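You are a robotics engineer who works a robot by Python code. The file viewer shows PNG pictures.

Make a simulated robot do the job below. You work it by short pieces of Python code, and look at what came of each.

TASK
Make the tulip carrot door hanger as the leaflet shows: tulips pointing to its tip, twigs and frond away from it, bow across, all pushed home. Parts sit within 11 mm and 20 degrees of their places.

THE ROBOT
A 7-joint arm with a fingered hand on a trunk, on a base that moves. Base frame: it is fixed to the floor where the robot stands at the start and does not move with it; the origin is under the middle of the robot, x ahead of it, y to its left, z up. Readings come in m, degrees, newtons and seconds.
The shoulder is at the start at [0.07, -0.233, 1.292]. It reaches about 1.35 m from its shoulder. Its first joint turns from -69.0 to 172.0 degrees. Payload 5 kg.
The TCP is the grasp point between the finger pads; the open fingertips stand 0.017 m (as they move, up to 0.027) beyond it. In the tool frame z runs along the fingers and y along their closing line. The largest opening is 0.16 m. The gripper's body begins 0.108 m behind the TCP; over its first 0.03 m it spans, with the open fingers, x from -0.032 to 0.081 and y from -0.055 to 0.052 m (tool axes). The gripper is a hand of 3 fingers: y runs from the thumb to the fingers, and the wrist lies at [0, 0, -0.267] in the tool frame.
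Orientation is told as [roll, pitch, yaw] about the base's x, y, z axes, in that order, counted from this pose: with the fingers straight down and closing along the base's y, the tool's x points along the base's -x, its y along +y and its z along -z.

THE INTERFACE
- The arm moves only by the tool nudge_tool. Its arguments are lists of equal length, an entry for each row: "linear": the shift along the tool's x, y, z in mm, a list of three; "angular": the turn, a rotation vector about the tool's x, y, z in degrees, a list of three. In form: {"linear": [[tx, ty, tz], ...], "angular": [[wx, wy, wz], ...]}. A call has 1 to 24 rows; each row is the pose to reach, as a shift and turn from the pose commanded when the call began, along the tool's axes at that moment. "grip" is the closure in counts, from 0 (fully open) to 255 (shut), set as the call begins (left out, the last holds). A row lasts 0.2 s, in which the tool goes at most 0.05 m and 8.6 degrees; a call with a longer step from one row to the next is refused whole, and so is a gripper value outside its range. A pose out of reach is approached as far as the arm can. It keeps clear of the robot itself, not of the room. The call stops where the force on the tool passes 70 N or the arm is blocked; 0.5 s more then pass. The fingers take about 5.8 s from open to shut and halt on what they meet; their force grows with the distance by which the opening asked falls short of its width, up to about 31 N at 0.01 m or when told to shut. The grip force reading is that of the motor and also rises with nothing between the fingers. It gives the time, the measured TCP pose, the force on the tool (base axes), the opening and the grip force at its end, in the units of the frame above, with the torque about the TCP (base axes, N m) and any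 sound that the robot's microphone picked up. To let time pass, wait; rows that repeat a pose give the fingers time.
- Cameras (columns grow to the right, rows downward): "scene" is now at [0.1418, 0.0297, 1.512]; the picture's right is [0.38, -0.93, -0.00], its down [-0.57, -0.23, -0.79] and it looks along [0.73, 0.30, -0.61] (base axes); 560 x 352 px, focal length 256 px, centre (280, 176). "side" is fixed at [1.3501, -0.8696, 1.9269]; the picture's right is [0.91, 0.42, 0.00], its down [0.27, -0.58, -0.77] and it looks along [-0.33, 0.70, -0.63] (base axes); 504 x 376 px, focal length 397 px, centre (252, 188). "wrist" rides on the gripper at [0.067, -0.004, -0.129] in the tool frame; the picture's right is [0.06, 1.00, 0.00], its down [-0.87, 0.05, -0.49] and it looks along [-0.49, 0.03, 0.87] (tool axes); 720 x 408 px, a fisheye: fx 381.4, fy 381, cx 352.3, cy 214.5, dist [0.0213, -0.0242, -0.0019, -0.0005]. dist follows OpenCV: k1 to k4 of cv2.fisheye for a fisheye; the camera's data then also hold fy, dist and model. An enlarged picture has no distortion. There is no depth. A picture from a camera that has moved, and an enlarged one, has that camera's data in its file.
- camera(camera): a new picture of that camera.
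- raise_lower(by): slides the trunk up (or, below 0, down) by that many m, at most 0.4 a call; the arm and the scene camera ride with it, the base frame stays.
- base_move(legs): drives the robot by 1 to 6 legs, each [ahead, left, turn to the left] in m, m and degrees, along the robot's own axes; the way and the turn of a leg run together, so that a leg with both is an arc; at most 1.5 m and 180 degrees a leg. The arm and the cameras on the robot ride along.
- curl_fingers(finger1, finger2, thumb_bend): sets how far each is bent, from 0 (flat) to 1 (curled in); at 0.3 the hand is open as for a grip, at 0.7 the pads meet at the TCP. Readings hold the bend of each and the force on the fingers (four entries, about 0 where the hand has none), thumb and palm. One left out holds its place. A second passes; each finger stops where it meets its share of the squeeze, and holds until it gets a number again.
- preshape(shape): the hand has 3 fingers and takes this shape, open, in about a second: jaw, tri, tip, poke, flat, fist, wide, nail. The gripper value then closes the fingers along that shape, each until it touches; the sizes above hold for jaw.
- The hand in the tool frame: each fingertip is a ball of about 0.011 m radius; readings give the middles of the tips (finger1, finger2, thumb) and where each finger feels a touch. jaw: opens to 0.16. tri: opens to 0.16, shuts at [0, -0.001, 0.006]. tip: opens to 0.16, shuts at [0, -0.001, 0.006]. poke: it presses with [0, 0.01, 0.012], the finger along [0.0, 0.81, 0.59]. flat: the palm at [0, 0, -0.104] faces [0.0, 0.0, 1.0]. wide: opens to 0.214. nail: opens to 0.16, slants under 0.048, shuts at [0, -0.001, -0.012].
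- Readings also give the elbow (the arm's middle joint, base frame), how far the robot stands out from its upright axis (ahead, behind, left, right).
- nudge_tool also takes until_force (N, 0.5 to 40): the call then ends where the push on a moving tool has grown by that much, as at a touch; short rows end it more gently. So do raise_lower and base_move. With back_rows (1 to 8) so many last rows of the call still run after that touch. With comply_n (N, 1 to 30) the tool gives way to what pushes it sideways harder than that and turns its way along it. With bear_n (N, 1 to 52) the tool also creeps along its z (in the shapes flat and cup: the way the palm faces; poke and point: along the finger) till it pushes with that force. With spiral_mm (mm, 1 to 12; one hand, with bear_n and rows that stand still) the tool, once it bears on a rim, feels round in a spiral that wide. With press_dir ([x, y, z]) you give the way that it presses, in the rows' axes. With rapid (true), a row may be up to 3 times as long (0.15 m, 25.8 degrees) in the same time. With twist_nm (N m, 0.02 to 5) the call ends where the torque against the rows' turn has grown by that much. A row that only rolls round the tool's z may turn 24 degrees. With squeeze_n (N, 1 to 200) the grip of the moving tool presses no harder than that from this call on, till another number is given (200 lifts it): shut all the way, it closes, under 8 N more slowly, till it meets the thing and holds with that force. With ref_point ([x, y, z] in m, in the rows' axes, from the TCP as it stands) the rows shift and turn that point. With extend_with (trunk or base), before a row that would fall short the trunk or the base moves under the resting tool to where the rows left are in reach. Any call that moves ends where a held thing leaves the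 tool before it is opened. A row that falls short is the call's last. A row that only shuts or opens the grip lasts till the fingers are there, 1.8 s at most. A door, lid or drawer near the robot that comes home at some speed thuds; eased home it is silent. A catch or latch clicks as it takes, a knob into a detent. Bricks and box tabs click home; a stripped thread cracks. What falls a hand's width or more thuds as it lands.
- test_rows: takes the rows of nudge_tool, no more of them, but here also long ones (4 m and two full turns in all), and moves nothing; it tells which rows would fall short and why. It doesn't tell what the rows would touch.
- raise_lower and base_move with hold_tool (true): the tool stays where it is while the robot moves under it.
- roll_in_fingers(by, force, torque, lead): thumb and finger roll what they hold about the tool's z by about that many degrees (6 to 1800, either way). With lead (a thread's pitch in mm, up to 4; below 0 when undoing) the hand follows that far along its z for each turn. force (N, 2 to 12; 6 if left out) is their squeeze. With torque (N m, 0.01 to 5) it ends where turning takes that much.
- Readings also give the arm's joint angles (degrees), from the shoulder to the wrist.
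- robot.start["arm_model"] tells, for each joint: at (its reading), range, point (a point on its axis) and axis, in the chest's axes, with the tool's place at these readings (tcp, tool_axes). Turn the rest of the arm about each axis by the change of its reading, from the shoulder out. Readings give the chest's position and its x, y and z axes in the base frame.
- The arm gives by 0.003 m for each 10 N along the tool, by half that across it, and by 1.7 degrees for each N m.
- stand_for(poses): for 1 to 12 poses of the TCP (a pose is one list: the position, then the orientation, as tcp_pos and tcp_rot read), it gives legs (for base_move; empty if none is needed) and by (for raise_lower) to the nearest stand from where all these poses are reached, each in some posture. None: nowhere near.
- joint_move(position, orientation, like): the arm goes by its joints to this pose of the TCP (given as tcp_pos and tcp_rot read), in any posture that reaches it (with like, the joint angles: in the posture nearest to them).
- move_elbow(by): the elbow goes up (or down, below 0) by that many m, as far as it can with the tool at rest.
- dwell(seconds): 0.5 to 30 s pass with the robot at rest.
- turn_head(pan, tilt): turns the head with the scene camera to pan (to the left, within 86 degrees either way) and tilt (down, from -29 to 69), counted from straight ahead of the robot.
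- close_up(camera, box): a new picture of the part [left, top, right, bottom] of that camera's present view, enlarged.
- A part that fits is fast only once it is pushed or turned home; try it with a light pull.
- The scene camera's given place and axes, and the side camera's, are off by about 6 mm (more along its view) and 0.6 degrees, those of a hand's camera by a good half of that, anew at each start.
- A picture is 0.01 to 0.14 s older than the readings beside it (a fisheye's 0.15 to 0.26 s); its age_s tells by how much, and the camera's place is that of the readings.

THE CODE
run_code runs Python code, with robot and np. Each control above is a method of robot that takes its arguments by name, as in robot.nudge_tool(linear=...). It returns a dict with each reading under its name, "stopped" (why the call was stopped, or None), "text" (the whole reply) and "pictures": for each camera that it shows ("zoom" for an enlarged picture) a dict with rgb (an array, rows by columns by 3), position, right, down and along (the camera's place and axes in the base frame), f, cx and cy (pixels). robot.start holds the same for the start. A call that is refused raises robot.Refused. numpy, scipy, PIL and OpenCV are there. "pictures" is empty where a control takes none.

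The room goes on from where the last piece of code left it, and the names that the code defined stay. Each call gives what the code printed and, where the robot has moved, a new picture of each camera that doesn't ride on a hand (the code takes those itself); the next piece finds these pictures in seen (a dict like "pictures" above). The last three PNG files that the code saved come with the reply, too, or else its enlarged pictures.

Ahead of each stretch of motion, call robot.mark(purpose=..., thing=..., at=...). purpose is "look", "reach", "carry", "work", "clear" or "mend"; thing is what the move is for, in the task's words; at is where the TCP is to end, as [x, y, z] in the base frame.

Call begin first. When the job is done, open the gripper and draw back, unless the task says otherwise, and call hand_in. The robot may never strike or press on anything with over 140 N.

Request:
begin()

```text
The code runs in /workdir/runs/start0.
clock: 0.0
tcp_pos: [0.7967, -0.1317, 1.1745]
tcp_rot: [0.1, -0.1, -0.1]
wrist_force: [1.0, -0.2, 0.2]
moment: [0.0, 0.0, -0.02]
finger_gap: 0.1598
grip_force: 0.1
shape: jaw
bend: [0.3, 0.3, 0.3]
finger forces: [0.1, 0.1, 0.1, 0.0, 0.1, 0.0]
fingertips: [[0.0144, 0.0894, 0.0068], [-0.0155, 0.0906, 0.007], [-0.0004, -0.092, 0.0046]]
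joint angles: [121.9, 27.5, -109.9, 94.4, -83.8, 27.3, 63.4]
elbow: [0.5135, -0.4589, 1.5531]
trunk travel left (down, up): [-0.682, 0.258]
robot x, y, heading: [0.0042, 0.0006, 0.1]
stands out: [0.859, 0.28, 0.28, 0.56]
chest position: [0.0057, -0.0049, 1.2917]
chest axes: [[1.0, 0.0, -0.0048], [0.0, 1.0, 0.0032], [0.0048, -0.0032, 1.0]]
head pan, tilt: [22.2, 37.5]
at 0 s; pictures: scene, side
```

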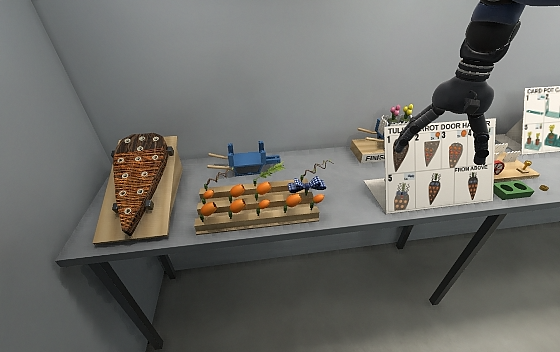

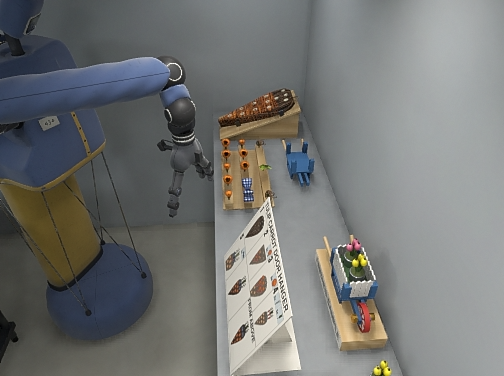

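```python
from PIL import Image
import cv2
def save(p,name):
    Image.fromarray(p['rgb']).save(name)
def cu(cam,box,name):
    r=robot.close_up(camera=cam,box=box); p=r['pictures']['zoom']; save(p,name); return p
a=cu('scene',[375,110,505,220],'a.png')
b=cu('scene',[85,125,195,250],'b.png')
c=cu('scene',[185,140,345,240],'c.png')
print(a['rgb'].shape, {k:v for k,v in a.items() if k!='rgb'})
print(robot.start.keys()); print(robot.start['arm_model'])
```

```text
(352, 560, 3) {'position': array([0.1418, 0.0297, 1.512 ]), 'right': array([ 0.3781, -0.9258, -0.0048]), 'down': array([-0.5669, -0.2274, -0.7918]), 'along': array([ 0.7319,  0.302 , -0.6108]), 'f': 817.9, 'cx': -232.0, 'cy': 211.2, 'age_s': 0.052}
dict_keys(['stopped', 'text', 'clock', 'tcp_pos', 'tcp_rot', 'wrist_force', 'moment', 'finger_gap', 'grip_force', 'shape', 'bend', 'finger forces', 'fingertips', 'joint angles', 'elbow', 'trunk travel left (down, up)', 'robot x, y, heading', 'stands out', 'chest position', 'chest axes', 'head pan, tilt', 'pictures', 'arm_model'])
{'at': [121.88, 27.54, -109.94, 94.4, -83.76, 27.3, 63.44], 'range': [[-66.0, 170.0], [-23.0, 147.0], [-147.0, 147.0], [2.0, 144.0], [-84.0, 84.0], [-115.0, 115.0], [-172.0, 172.0]], 'point': [[0.0637, -0.1411, 0.0013], [0.0637, -0.2291, 0.0016], [0.1902, -0.3067, 0.0813], [0.506, -0.4565, 0.2652], [0.7438, -0.1039, 0.242], [0.7832, -0.1236, 0.1587], [0.7836, -0.1239, 0.1037]], 'axis': [[0.0, -1.0, 0.0032], [0.5322, -0.0027, -0.8466], [0.7507, -0.4608, 0.4734], [-0.3669, 0.3051, 0.8788], [0.7906, -0.3955, 0.4674], [0.4474, 0.8943, 0.0], [0.0088, -0.0044, -1.0]], 'slides': [False, False, False, False, False, False, False], 'tcp': [0.7855, -0.1248, -0.108], 'tool_axes': [[-1.0, 0.0002, -0.0088], [0.0002, 1.0, -0.0044], [0.0088, -0.0044, -1.0]]}
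at 0 s; pictures: a.png, b.png, c.png
```

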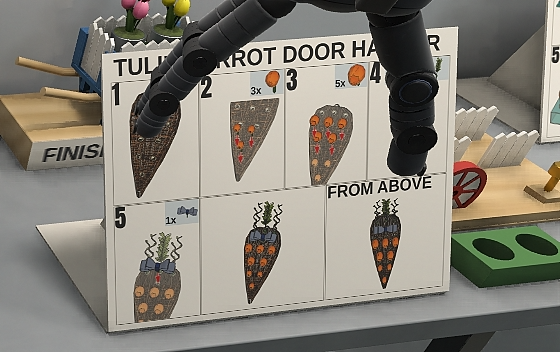

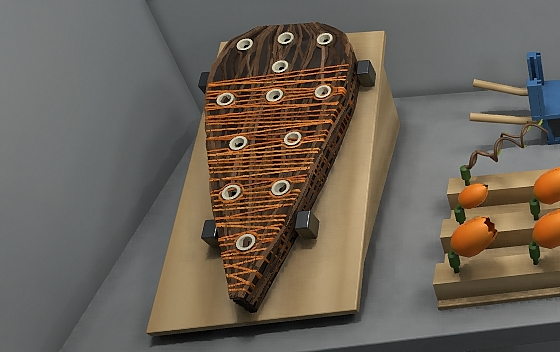

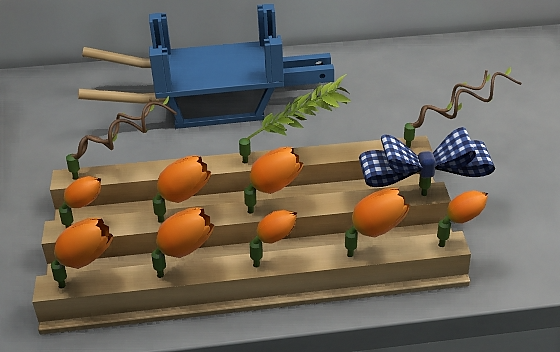

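```python
a=cu('scene',[412,125,485,172],'a.png')
b=cu('scene',[385,165,495,215],'b.png')
c=cu('side',[215,190,310,375],'c.png')
for n in 'abc':
    im=Image.open(n+'.png'); im.resize((im.width*2,im.height*2),Image.LANCZOS).save(n+'.png')
```

```text
at 0 s; pictures: a.png, b.png, c.png
```

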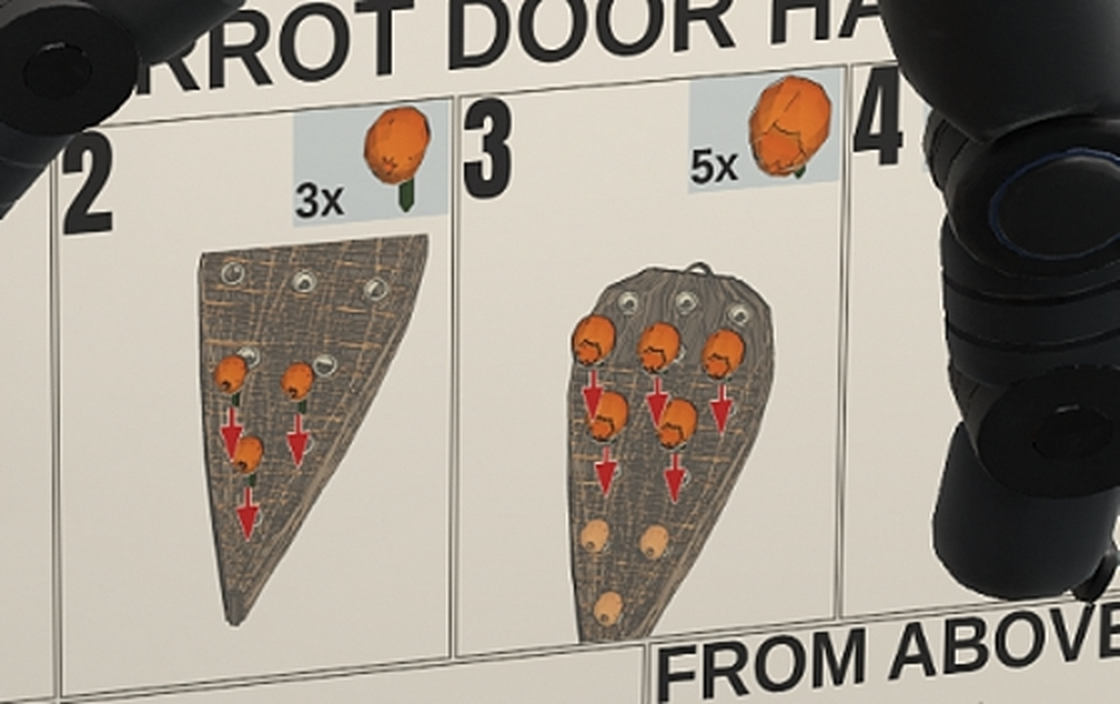

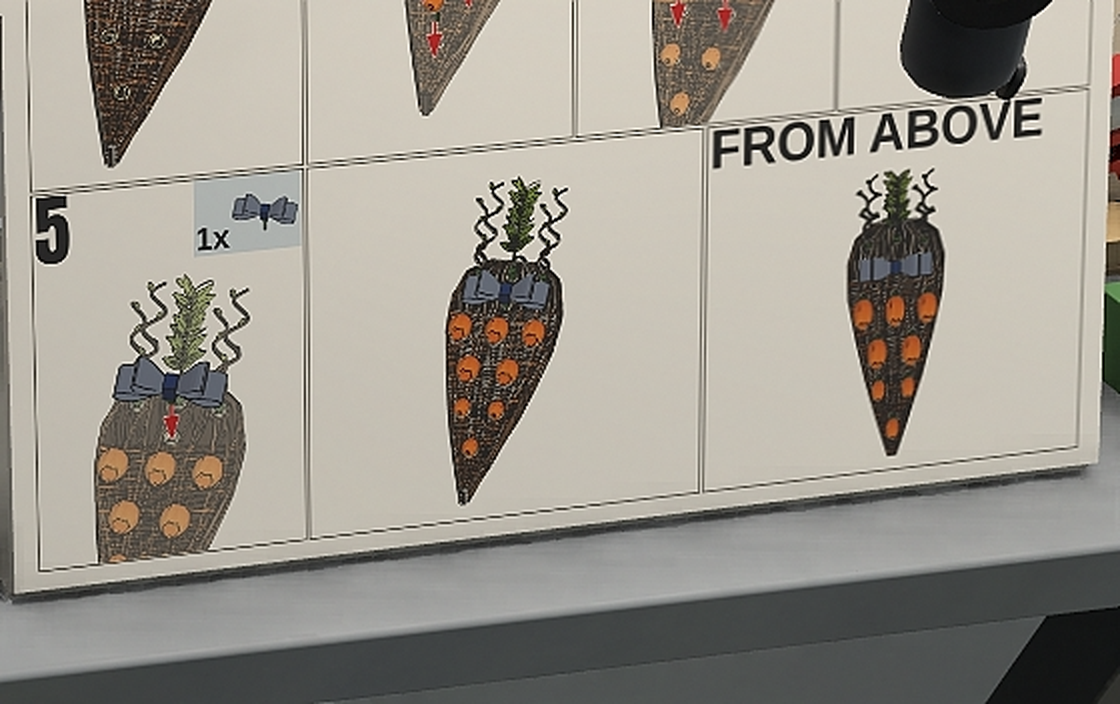

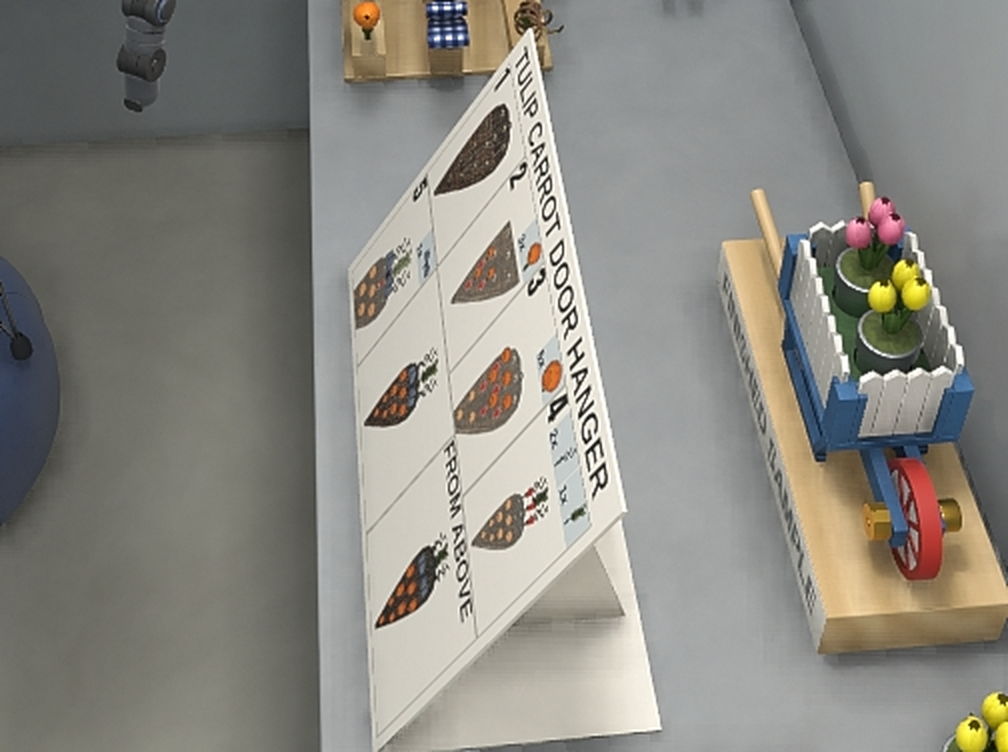

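```python
def cu(cam,box,name,s=2):
    r=robot.close_up(camera=cam,box=box); p=r['pictures']['zoom']
    im=Image.fromarray(p['rgb']); im.resize((im.width*s,im.height*s),Image.LANCZOS).save(name); p['s']=s; return p
sA=cu('side',[212,78,308,150],'a.png')
sB=cu('side',[205,130,289,193],'b.png')
sC=cu('side',[205,160,289,223],'c.png')
for p in (sA,sB,sC): print({k:v for k,v in p.items() if k!='rgb'})
```

```text
{'position': array([ 1.3501, -0.8696,  1.9269]), 'right': array([0.906 , 0.4234, 0.    ]), 'down': array([ 0.2688, -0.5752, -0.7726]), 'along': array([-0.3271,  0.7   , -0.6349]), 'f': 2073.0, 'cx': 210.2, 'cy': 574.4, 'age_s': 0.035, 's': 2}
{'position': array([ 1.3501, -0.8696,  1.9269]), 'right': array([0.906 , 0.4234, 0.    ]), 'down': array([ 0.2688, -0.5752, -0.7726]), 'along': array([-0.3271,  0.7   , -0.6349]), 'f': 2369.1, 'cx': 281.8, 'cy': 346.2, 'age_s': 0.035, 's': 2}
{'position': array([ 1.3501, -0.8696,  1.9269]), 'right': array([0.906 , 0.4234, 0.    ]), 'down': array([ 0.2688, -0.5752, -0.7726]), 'along': array([-0.3271,  0.7   , -0.6349]), 'f': 2369.1, 'cx': 281.8, 'cy': 167.1, 'age_s': 0.035, 's': 2}
at 0 s; pictures: a.png, b.png, c.png
```

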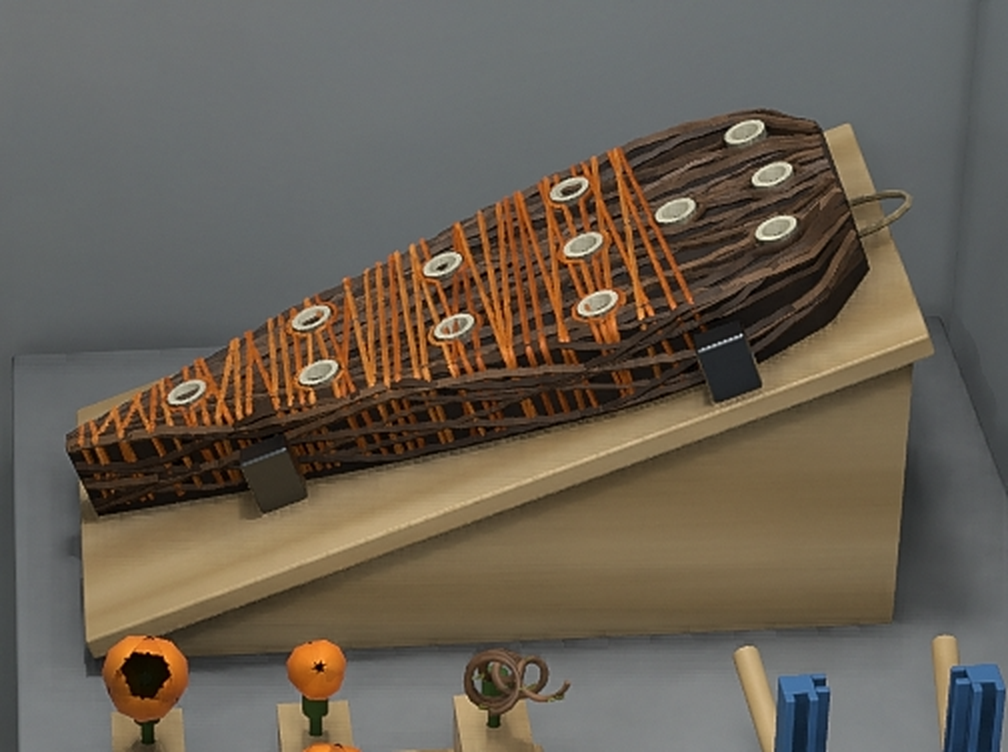

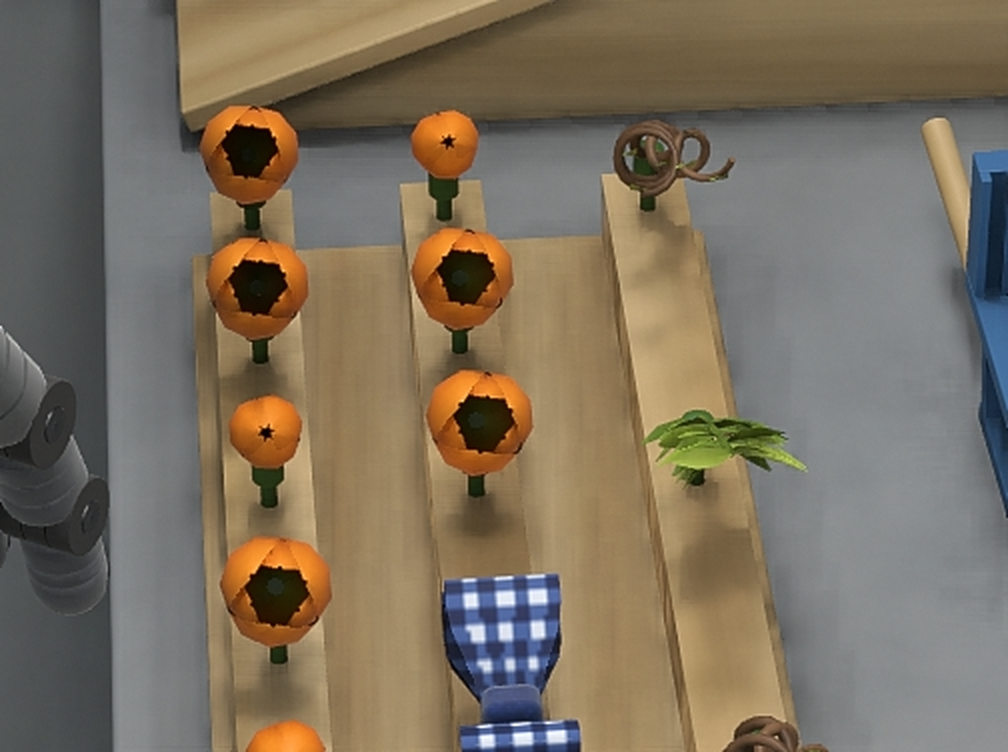

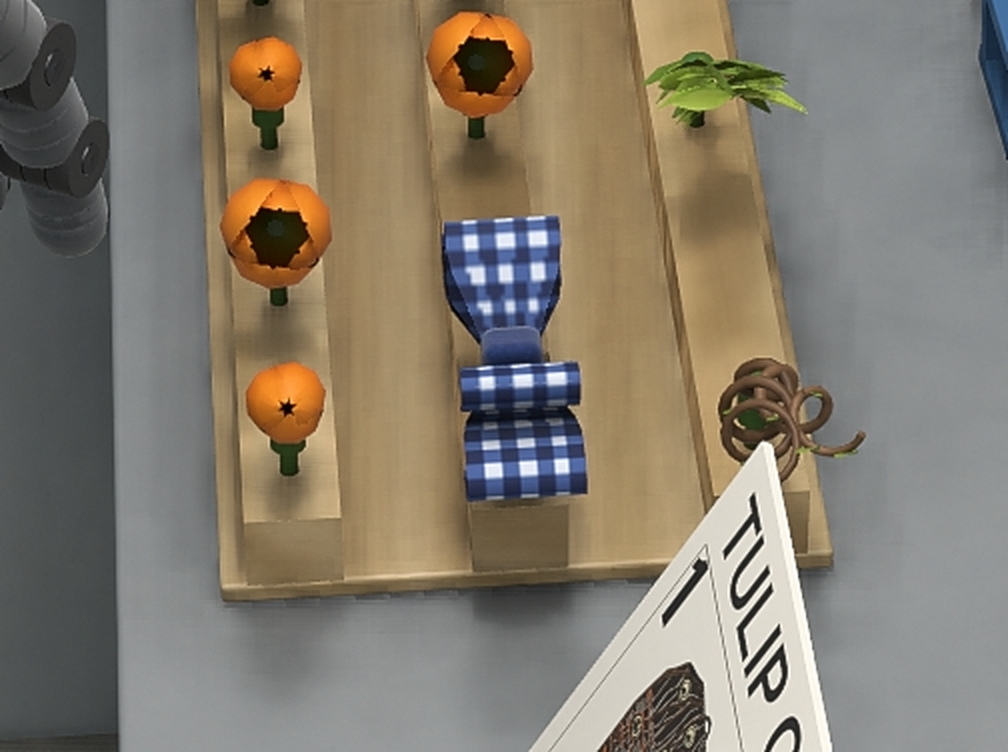

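```python
hA=cu('scene',[85,125,195,250],'a.png')
hB=cu('scene',[188,172,282,231],'b.png')
hC=cu('scene',[245,155,339,220],'c.png')
for p in (hA,hB,hC): print({k:v for k,v in p.items() if k!='rgb'})
```

```text
{'position': array([0.1418, 0.0297, 1.512 ]), 'right': array([ 0.3781, -0.9258, -0.0048]), 'down': array([-0.5669, -0.2274, -0.7918]), 'along': array([ 0.7319,  0.302 , -0.6108]), 'f': 719.8, 'cx': 674.2, 'cy': 143.6, 'age_s': 0.052, 's': 2}
{'position': array([0.1418, 0.0297, 1.512 ]), 'right': array([ 0.3781, -0.9258, -0.0048]), 'down': array([-0.5669, -0.2274, -0.7918]), 'along': array([ 0.7319,  0.302 , -0.6108]), 'f': 1522.8, 'cx': 548.1, 'cy': 24.1, 'age_s': 0.052, 's': 2}
{'position': array([0.1418, 0.0297, 1.512 ]), 'right': array([ 0.3781, -0.9258, -0.0048]), 'down': array([-0.5669, -0.2274, -0.7918]), 'along': array([ 0.7319,  0.302 , -0.6108]), 'f': 1384.2, 'cx': 215.0, 'cy': 113.7, 'age_s': 0.052, 's': 2}
at 0 s; pictures: a.png, b.png, c.png
```

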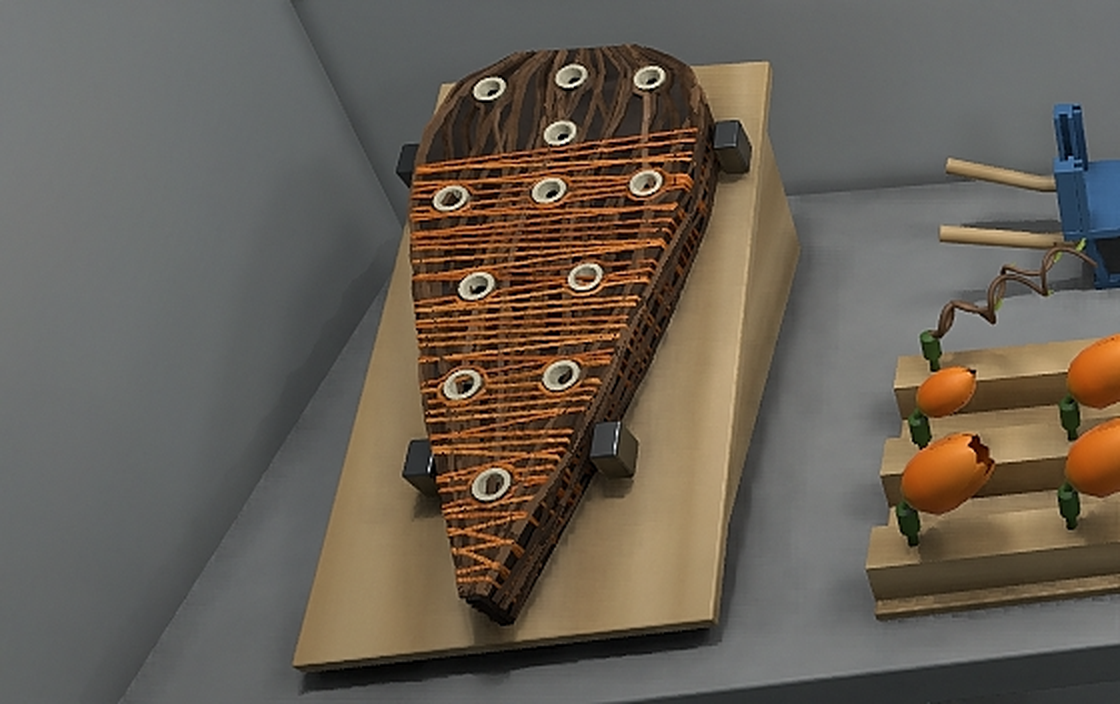

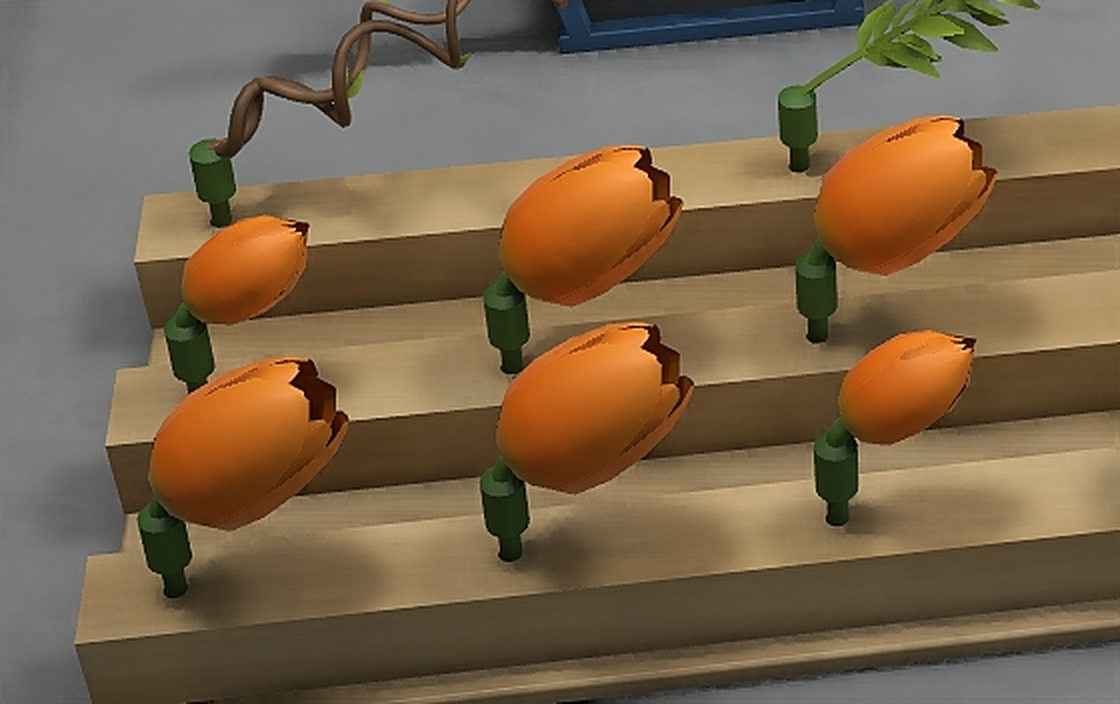

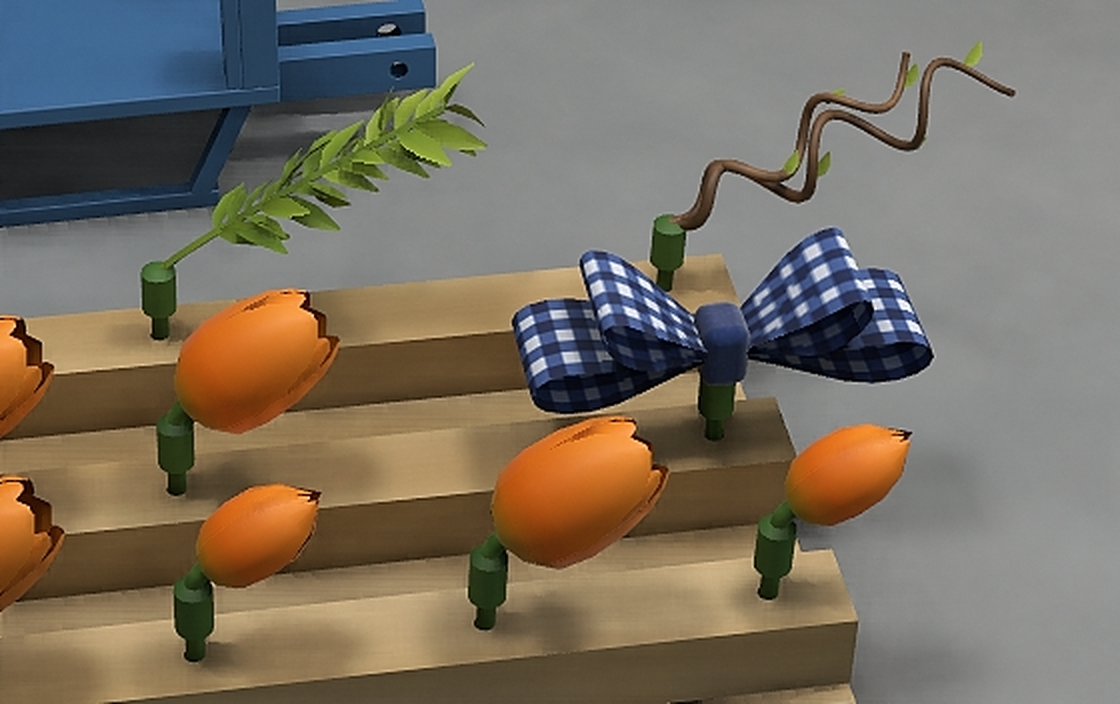

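```python
np.set_printoptions(precision=4,suppress=True,linewidth=150)
def ray(p,uv):
    s=p.get('s',1); u=(uv[0]+0.5)/s-0.5; v=(uv[1]+0.5)/s-0.5
    u=uv[0]/s; v=uv[1]/s
    if 'dist' in p and p.get('model'):
        K=np.array([[p['f'],0,p['cx']],[0,p['fy'],p['cy']],[0,0,1]])
        x,y=cv2.fisheye.undistortPoints(np.array([[[u,v]]],float),K,np.array(p['dist'],float))[0,0]
    else:
        x=(u-p['cx'])/p['f']; y=(v-p['cy'])/p['f']
    d=np.array(p['along'])+x*np.array(p['right'])+y*np.array(p['down'])
    return np.array(p['position']),d/np.linalg.norm(d)
def tri(*obs):
    A=np.zeros((3,3));b=np.zeros(3);R=[ray(p,uv) for p,uv in obs]
    for o,d in R:
        M=np.eye(3)-np.outer(d,d);A+=M;b+=M@o
    X=np.linalg.solve(A,b)
    return X,[round(float(np.linalg.norm(np.cross(X-o,d)))*1000,1) for o,d in R]
def proj(p,X):
    X=np.atleast_2d(X)-p['position']; c=np.stack([X@p['right'],X@p['down'],X@p['along']],1)
    if 'dist' in p and p.get('model'):
        K=np.array([[p['f'],0,p['cx']],[0,p['fy'],p['cy']],[0,0,1]])
        uv=cv2.fisheye.distortPoints((c[:,:2]/c[:,2:])[None],K,np.array(p['dist'],float))[0]
    else: uv=c[:,:2]/c[:,2:]*p['f']+[p['cx'],p['cy']]
    return np.squeeze(uv*p.get('s',1))
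Hobs={'tip':((491,484),(187,392)),'b_l':((462,384),(311,318)),'b_r':((560,375),(319,373)),
'm_l':((476,286),(442,265)),'m_r':((586,276),(454,326)),
'u_l':((450,198),(569,190)),'u_c':((548,190),(583,245)),'u_r':((645,182),(598,304)),
'bow':((560,132),(675,211)),'t_l':((489,89),(744,132)),'t_c':((571,76),(772,174)),'t_r':((649,77),(776,228))}
H0={}
for k,(a,b) in Hobs.items():
    X,e=tri((hA,a),(sA,b));H0[k]=X;print(k,X,e)
P=np.array(list(H0.values()));c=P.mean(0);U,S,Vt=np.linalg.svd(P-c);print(Vt,(P-c)@Vt.T)
Pobs={'T1':((hB,(176,594)),(sB,(253,226))),'T2':((hB,(511,557)),(sB,(261,359))),'B1':((hB,(837,521)),(sB,(270,503))),
'T3':((hC,(485,625)),(sB,(279,660))),'B2':((hC,(768,595)),(sC,(290,472))),
'B3':((hB,(199,391)),(sB,(445,217))),'T4':((hB,(513,370)),(sB,(460,350))),'T5':((hB,(817,338)),(sB,(476,493))),
'W1':((hB,(222,223)),(sB,(648,207))),'F':((hB,(799,168)),(sB,(697,483)))}
P0={}
for k,o in Pobs.items():
    X,e=tri(*o);P0[k]=X;print(k,X,e)
print('budtip',tri((hB,(975,342)),(sB,(266,432))),tri((hC,(910,433)),(sC,(287,408))))
print('twig tip',tri((hC,(1014,93)),(sC,(863,434))))
print('frond tip',tri((hC,(474,63)),(sC,(807,112))))
print('table edge', [ (lambda o,d:o+d*(0.75-o[2])/d[2])(*ray(hA,u)) for u in [(700,690),(1100,645)]])
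print('wedge corner',tri((hA,(719,623)),(sA,(88,643))),tri((hA,(770,62)),(sA,(931,337))))
print('rack corner',tri((hC,(857,620)),(sC,(245,520))),tri((hC,(832,550)),(sC,(341,518))))
```

```text
tip [0.4909 0.6992 0.9321] [2.5, 2.5]
b_l [0.5315 0.7546 0.955 ] [1.9, 1.9]
b_r [0.5591 0.7071 0.9551] [1.8, 1.8]
m_l [0.5852 0.7908 0.9785] [1.6, 1.6]
m_r [0.6173 0.7347 0.9798] [1.9, 1.9]
u_l [0.6275 0.8476 1.002 ] [1.1, 1.1]
u_c [0.6571 0.7959 1.0028] [1.3, 1.3]
u_r [0.687  0.7442 1.0031] [1.2, 1.2]
bow [0.6952 0.8173 1.0192] [1.0, 1.0]
t_l [0.7039 0.8824 1.033 ] [1.0, 1.0]
t_c [0.7345 0.8406 1.0358] [1.2, 1.2]
t_r [0.755  0.7931 1.0341] [1.2, 1.2]
[[ 0.8115  0.4713  0.3455]
 [-0.4989  0.8666 -0.0105]
 [-0.3043 -0.1638  0.9384]] [[-0.1799  0.0001  0.0001]
 [-0.113   0.0276  0.0001]
 [-0.1129 -0.0273 -0.0004]
 [-0.0442  0.032  -0.0001]
 [-0.0442 -0.0327  0.0005]
 [ 0.025   0.0598 -0.0002]
 [ 0.0249  0.0002 -0.    ]
 [ 0.0249 -0.0594 -0.0003]
 [ 0.0715 -0.0004  0.0003]
 [ 0.1141  0.0516 -0.0001]
 [ 0.1201 -0.      0.0001]
 [ 0.1139 -0.0514 -0.    ]]
T1 [0.5781 0.4885 0.881 ] [3.8, 3.8]
T2 [0.6238 0.4087 0.8822] [3.7, 3.7]
B1 [0.6694 0.3296 0.883 ] [3.5, 3.5]
T3 [0.715  0.2502 0.8838] [3.1, 3.1]
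B2 [0.7604 0.1715 0.8841] [3.1, 3.1]
B3 [0.6448 0.5267 0.8828] [2.0, 2.0]
T4 [0.6895 0.447  0.8818] [3.3, 3.3]
T5 [0.7347 0.3679 0.8828] [2.9, 2.9]
W1 [0.7137 0.5679 0.881 ] [3.0, 3.0]
F [0.8051 0.4091 0.8819] [2.6, 2.6]
budtip (array([0.6901, 0.2937, 0.9459]), [2.8, 2.8]) (array([0.7807, 0.1367, 0.9469]), [2.3, 2.3])
twig tip (array([0.9599, 0.1564, 0.9687]), [18.3, 18.3])
frond tip (array([0.883 , 0.3201, 0.9726]), [2.5, 2.5])
table edge [array([0.5117, 0.6312, 0.75  ]), array([0.6384, 0.4124, 0.75  ])]
wedge corner (array([0.5004, 0.5708, 0.863 ]), [5.2, 5.2]) (array([0.8406, 0.772 , 1.0068]), [1.8, 1.8])
rack corner (array([0.7589, 0.1423, 0.8856]), [3.2, 3.2]) (array([0.7868, 0.1578, 0.8848]), [2.8, 2.8])
at 0 s; pictures: none, as the robot has not moved
```

```python
def wr(name='w.png',s=2):
    p=robot.camera(camera='wrist')['pictures']['wrist']
    im=Image.fromarray(p['rgb']); im.resize((im.width*s,im.height*s),Image.LANCZOS).save(name); p['s']=s; return p
def gam(name,g=0.55):
    im=np.array(Image.open(name))/255.; Image.fromarray((im**g*255).astype(np.uint8)).save(name)
w=wr('a.png'); print({k:v for k,v in w.items() if k!='rgb'})
b=cu('scene',[380,55,520,175],'b.png');gam('b.png')
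c=cu('side',[135,120,245,225],'c.png')
```

```text
{'position': array([ 0.729 , -0.1379,  1.303 ]), 'right': array([-0.0622,  0.9981,  0.0018]), 'down': array([0.8691, 0.0532, 0.4918]), 'along': array([ 0.4907,  0.0321, -0.8707]), 'f': 381.4, 'cx': 352.3, 'cy': 214.5, 'fy': 381.0, 'dist': array([ 0.0213, -0.0242, -0.0019, -0.0005]), 'model': 'fisheye', 'age_s': 0.232, 's': 2}
at 0 s; pictures: a.png, b.png, c.png
```

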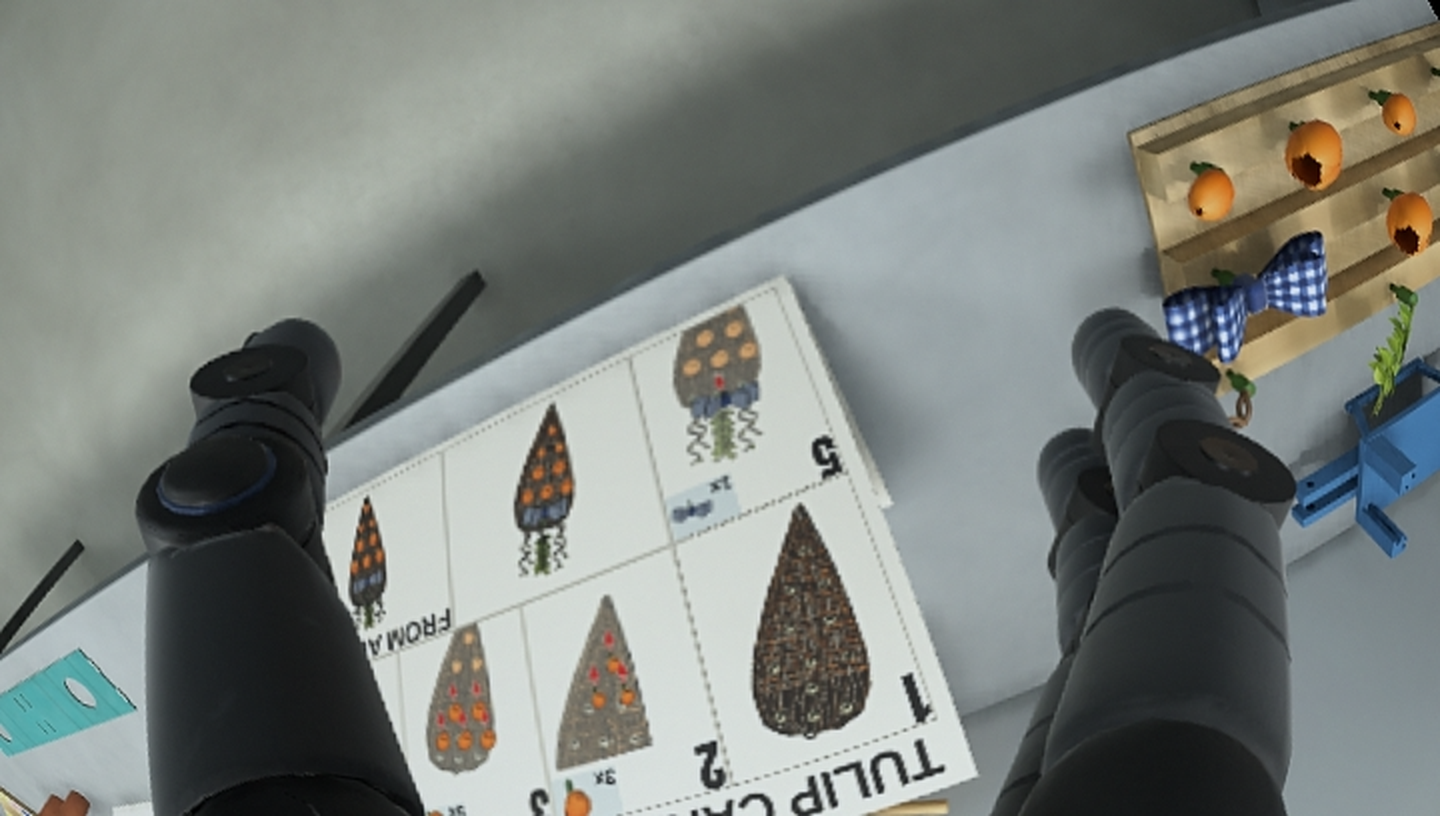

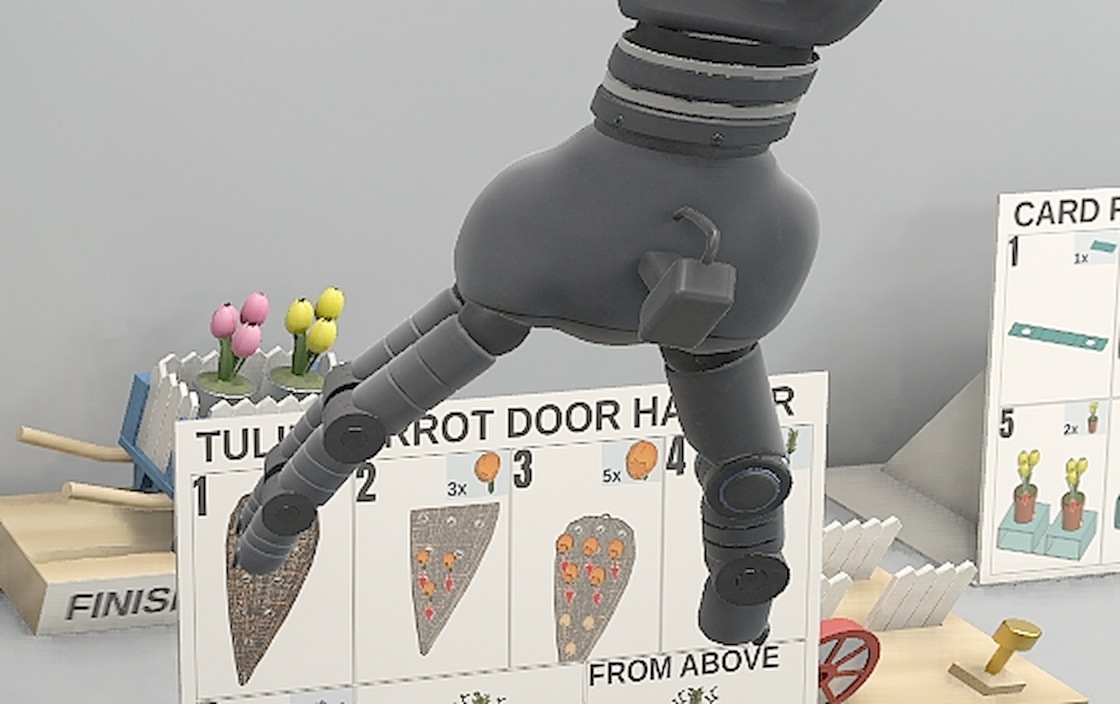

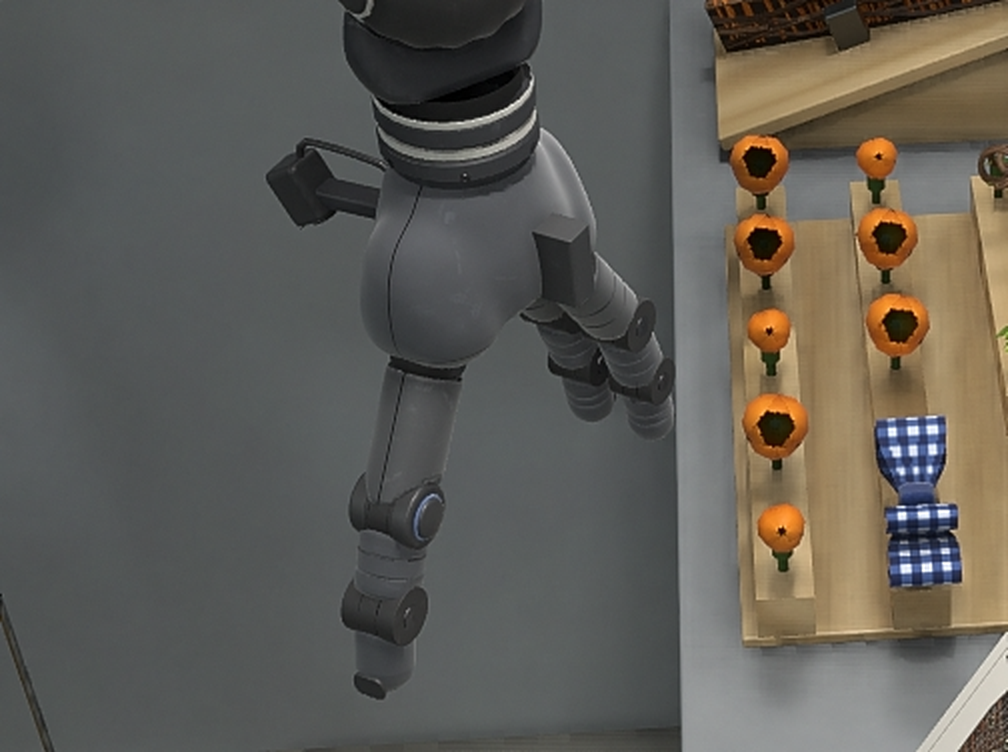

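```python
from scipy.spatial.transform import Rotation as Ro, Slerp
from scipy.optimize import least_squares
AM=robot.start['arm_model']
R0=np.diag([-1.,1,-1])
def rot2R(r): return Ro.from_euler('xyz',r,degrees=True).as_matrix()@R0
def R2rot(R): return Ro.from_matrix(R@R0.T).as_euler('xyz',degrees=True)
def fk(q):
    R=np.eye(3);t=np.zeros(3);pts=[]
    for i in range(7):
        a=np.array(AM['axis'][i]);a/=np.linalg.norm(a);p=np.array(AM['point'][i])
        pts.append(R@p+t)
        Ri=Ro.from_rotvec(a*np.radians(q[i]-AM['at'][i])).as_matrix()
        t=R@(p-Ri@p)+t;R=R@Ri
    return R@np.array(AM['tcp'])+t,R@np.array(AM['tool_axes']).T,np.array(pts)
print(fk(AM['at']))
print(fk([0,0,0,0,0,0,0]))
rng=np.array(AM['range'])
def ik(p,R,q0,w=0.002):
    def f(q):
        pp,RR,_=fk(q)
        return np.r_[(pp-p)*10,Ro.from_matrix(RR@R.T).as_rotvec()*3,w*((q-rng.mean(1))/(rng[:,1]-rng[:,0])*2)**3*10]
    s=least_squares(f,np.clip(q0,rng[:,0]+.1,rng[:,1]-.1),bounds=(rng[:,0],rng[:,1]),x_scale=50)
    return s.x,np.linalg.norm(s.fun[:6])
th=np.radians(30.0);EX=np.array([np.cos(th),np.sin(th),0]);EY=np.array([-np.sin(th),np.cos(th),0]);EZ=np.array([0,0,1.])
TB=np.stack([EX,EY,EZ],1)
sl=np.radians(20.2);CU=EX*np.cos(sl)+EZ*np.sin(sl);CN=-EX*np.sin(sl)+EZ*np.cos(sl)
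def frame(x,z):
    z=z/np.linalg.norm(z);x=x-z*(x@z);x/=np.linalg.norm(x);return np.stack([x,np.cross(z,x),z],1)
def tilt(R,deg): # lean the hand body toward tool +x
    return R@Ro.from_rotvec([0,-np.radians(deg),0]).as_matrix()
for k in H0: print(k,TB.T@H0[k])
for k in P0: print(k,TB.T@P0[k])
for (bx,by,hd,cz) in [(0.15,0.2,0,1.29),(0.15,0.2,0,1.5),(0.25,0.2,0,1.5),(0.1,0.1,0,1.5),(0.2,0.0,30,1.5)]:
    print('stand',bx,by,hd,cz)
    Rc=Ro.from_euler('z',30+hd,degrees=True).as_matrix();pc=EX*bx+EY*by+EZ*cz
    for nm,p,R in [('B2',P0['B2']+EZ*.02,frame(EY,-EZ)),('T1',P0['T1']+EZ*.02,frame(EY,-EZ)),('W1',P0['W1']+EZ*.02,frame(EY,-EZ)),
               ('tip',H0['tip'],frame(CU,-CN)),('u_l',H0['u_l'],frame(CU,-CN)),('t_l',H0['t_l'],frame(-CU,-CN))]:
        best=min([ik(Rc.T@(p-pc),Rc.T@R,np.r_[AM['at'][:6],j]) for j in (-120,0,120)],key=lambda s:round(s[1],2))
        print(nm,best[0].round(0),round(best[1],3))
```

```text
(array([ 0.7855, -0.1248, -0.108 ]), array([[-1.    ,  0.0002,  0.0088],
       [ 0.0002,  1.    , -0.0044],
       [-0.0088, -0.0044, -1.    ]]), array([[ 0.0637, -0.1411,  0.0013],
       [ 0.0637, -0.2291,  0.0016],
       [ 0.1902, -0.3067,  0.0813],
       [ 0.506 , -0.4565,  0.2652],
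       [ 0.7438, -0.1039,  0.242 ],
       [ 0.7832, -0.1236,  0.1587],
       [ 0.7836, -0.1239,  0.1037]]))
(array([ 0.0701, -0.2332, -1.3452]), array([[ 0.0001,  1.    ,  0.0048],
       [ 1.    , -0.    , -0.0031],
       [-0.0031,  0.0048, -1.    ]]), array([[ 0.0637, -0.1411,  0.0013],
       [ 0.0637, -0.2291,  0.0016],
       [ 0.0645, -0.2296, -0.1669],
       [ 0.104 , -0.2309, -0.5598],
       [ 0.0683, -0.2321, -0.9843],
       [ 0.0687, -0.2325, -1.0785],
       [ 0.0691, -0.2325, -1.1335]]))
tip [0.7748 0.3601 0.9321]
b_l [0.8376 0.3877 0.955 ]
b_r [0.8378 0.3328 0.9551]
m_l [0.9022 0.3923 0.9785]
m_r [0.9019 0.3276 0.9798]
u_l [0.9672 0.4203 1.002 ]
u_c [0.967  0.3607 1.0028]
u_r [0.967  0.301  1.0031]
bow [1.0107 0.3602 1.0192]
t_l [1.0508 0.4123 1.033 ]
t_c [1.0563 0.3607 1.0358]
t_r [1.0504 0.3093 1.0341]
T1 [0.7449 0.134  0.881 ]
T2 [0.7446 0.0421 0.8822]
B1 [ 0.7445 -0.0493  0.883 ]
T3 [ 0.7443 -0.1408  0.8838]
B2 [ 0.7443 -0.2317  0.8841]
B3 [0.8218 0.1337 0.8828]
T4 [0.8206 0.0424 0.8818]
T5 [ 0.8202 -0.0488  0.8828]
W1 [0.9021 0.135  0.881 ]
F [ 0.9017 -0.0483  0.8819]
stand 0.15 0.2 0 1.29
B2 [ 112.   66. -122.  121.  -75.    2.  142.] 0.0
T1 [ 125.   14. -141.  124.  -39.    9. -172.] 0.001
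W1 [ 105.   24. -116.  101.  -68.   10.  166.] 0.0
tip [ 114.   -1. -117.  116.  -63.   -8.  -66.] 0.0
u_l [ 113.   -3. -116.   88.  -64.    4.  -89.] 0.0
t_l [ 111.   -4. -115.   75.  -65.    8.   80.] 0.0
stand 0.15 0.2 0 1.5
B2 [  77.   64. -105.  110.  -67.  -14.  134.] 0.0
T1 [  82.   28. -112.  111.  -68.  -15.  172.] 0.0
W1 [  83.   23. -110.   90.  -67.   -6.  157.] 0.0
tip [  90.   -1. -120.  106.  -66.  -27.  -74.] 0.0
u_l [  92.   -3. -113.   81.  -65.  -14.  -96.] 0.0
t_l [  91.   -3. -110.   69.  -66.  -11.   73.] 0.0
stand 0.25 0.2 0 1.5
B2 [  71.   72. -101.  121.  -67.  -20.  136.] 0.0
T1 [  98.   16. -138.  124.  -45.  -16. -172.] 0.001
W1 [  83.   27. -112.  104.  -67.  -12.  167.] 0.0
tip [  92.   -7. -123.  115.  -69.  -29.  -58.] 0.0
u_l [  95.   -4. -116.   94.  -66.  -17.  -82.] 0.0
t_l [  95.   -2. -114.   85.  -65.  -13.   88.] 0.0
stand 0.1 0.1 0 1.5
B2 [  81.   53. -109.  108.  -66.  -12.  143.] 0.0
T1 [ 104.   -0. -145.  104.  -33.    3. -172.] 0.0
W1 [  82.   12. -109.   77.  -69.   -3.  156.] 0.0
tip [  87.   -8. -116.   90.  -68.  -23.  -81.] 0.0
u_l [  87.  -14. -108.   59.  -68.  -13. -107.] 0.0
t_l [ 84. -17. -98.  40. -70. -16.  56.] 0.0
stand 0.2 0.0 30 1.5
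B2 [ 37.  85. -74. 132. -63. -26. 160.] 0.0
T1 [  87.   36. -121.  121.  -62.  -18. -159.] 0.0
W1 [  99.   34. -137.  106.  -48.   -3. -172.] 0.0
tip [  94.    6. -126.  105.  -67.  -20.  -50.] 0.0
u_l [  96.   11. -120.   85.  -66.  -11.  -75.] 0.0
t_l [  96.   14. -117.   77.  -67.   -9.   94.] 0.0
at 0 s; pictures: none, as the robot has not moved
```

```python
S0=robot.start['pictures']
def onplane(p,uv,n,d):
    o,r=ray(p,uv); return o+r*(d-o@n)/(r@n)
print('leaflet top',tri((S0['scene'],(384,126)),(S0['side'],(269,197))),tri((S0['scene'],(496,118)),(S0['side'],(292,316))))
print('wall',[TB.T@onplane(S0['side'],u,EZ,0) for u in [(110,229),(210,222)]])
print('table corner',TB.T@tri((S0['scene'],(56,260)),(S0['side'],(214,112)))[0])
a=cu('side',[245,285,300,335],'a.png')
Image.open('a.png').rotate(75,expand=True).save('a.png')
b=cu('scene',[440,165,500,207],'b.png')
```

```text
leaflet top (array([1.0002, 0.004 , 1.118 ]), [0.4, 0.4]) (array([ 1.2134, -0.3594,  1.117 ]), [0.3, 0.3])
wall [array([-0.0618,  0.5544,  0.    ]), array([0.6152, 0.5638, 0.    ])]
table corner [0.6919 0.5774 0.8363]
at 0 s; pictures: a.png, b.png
```

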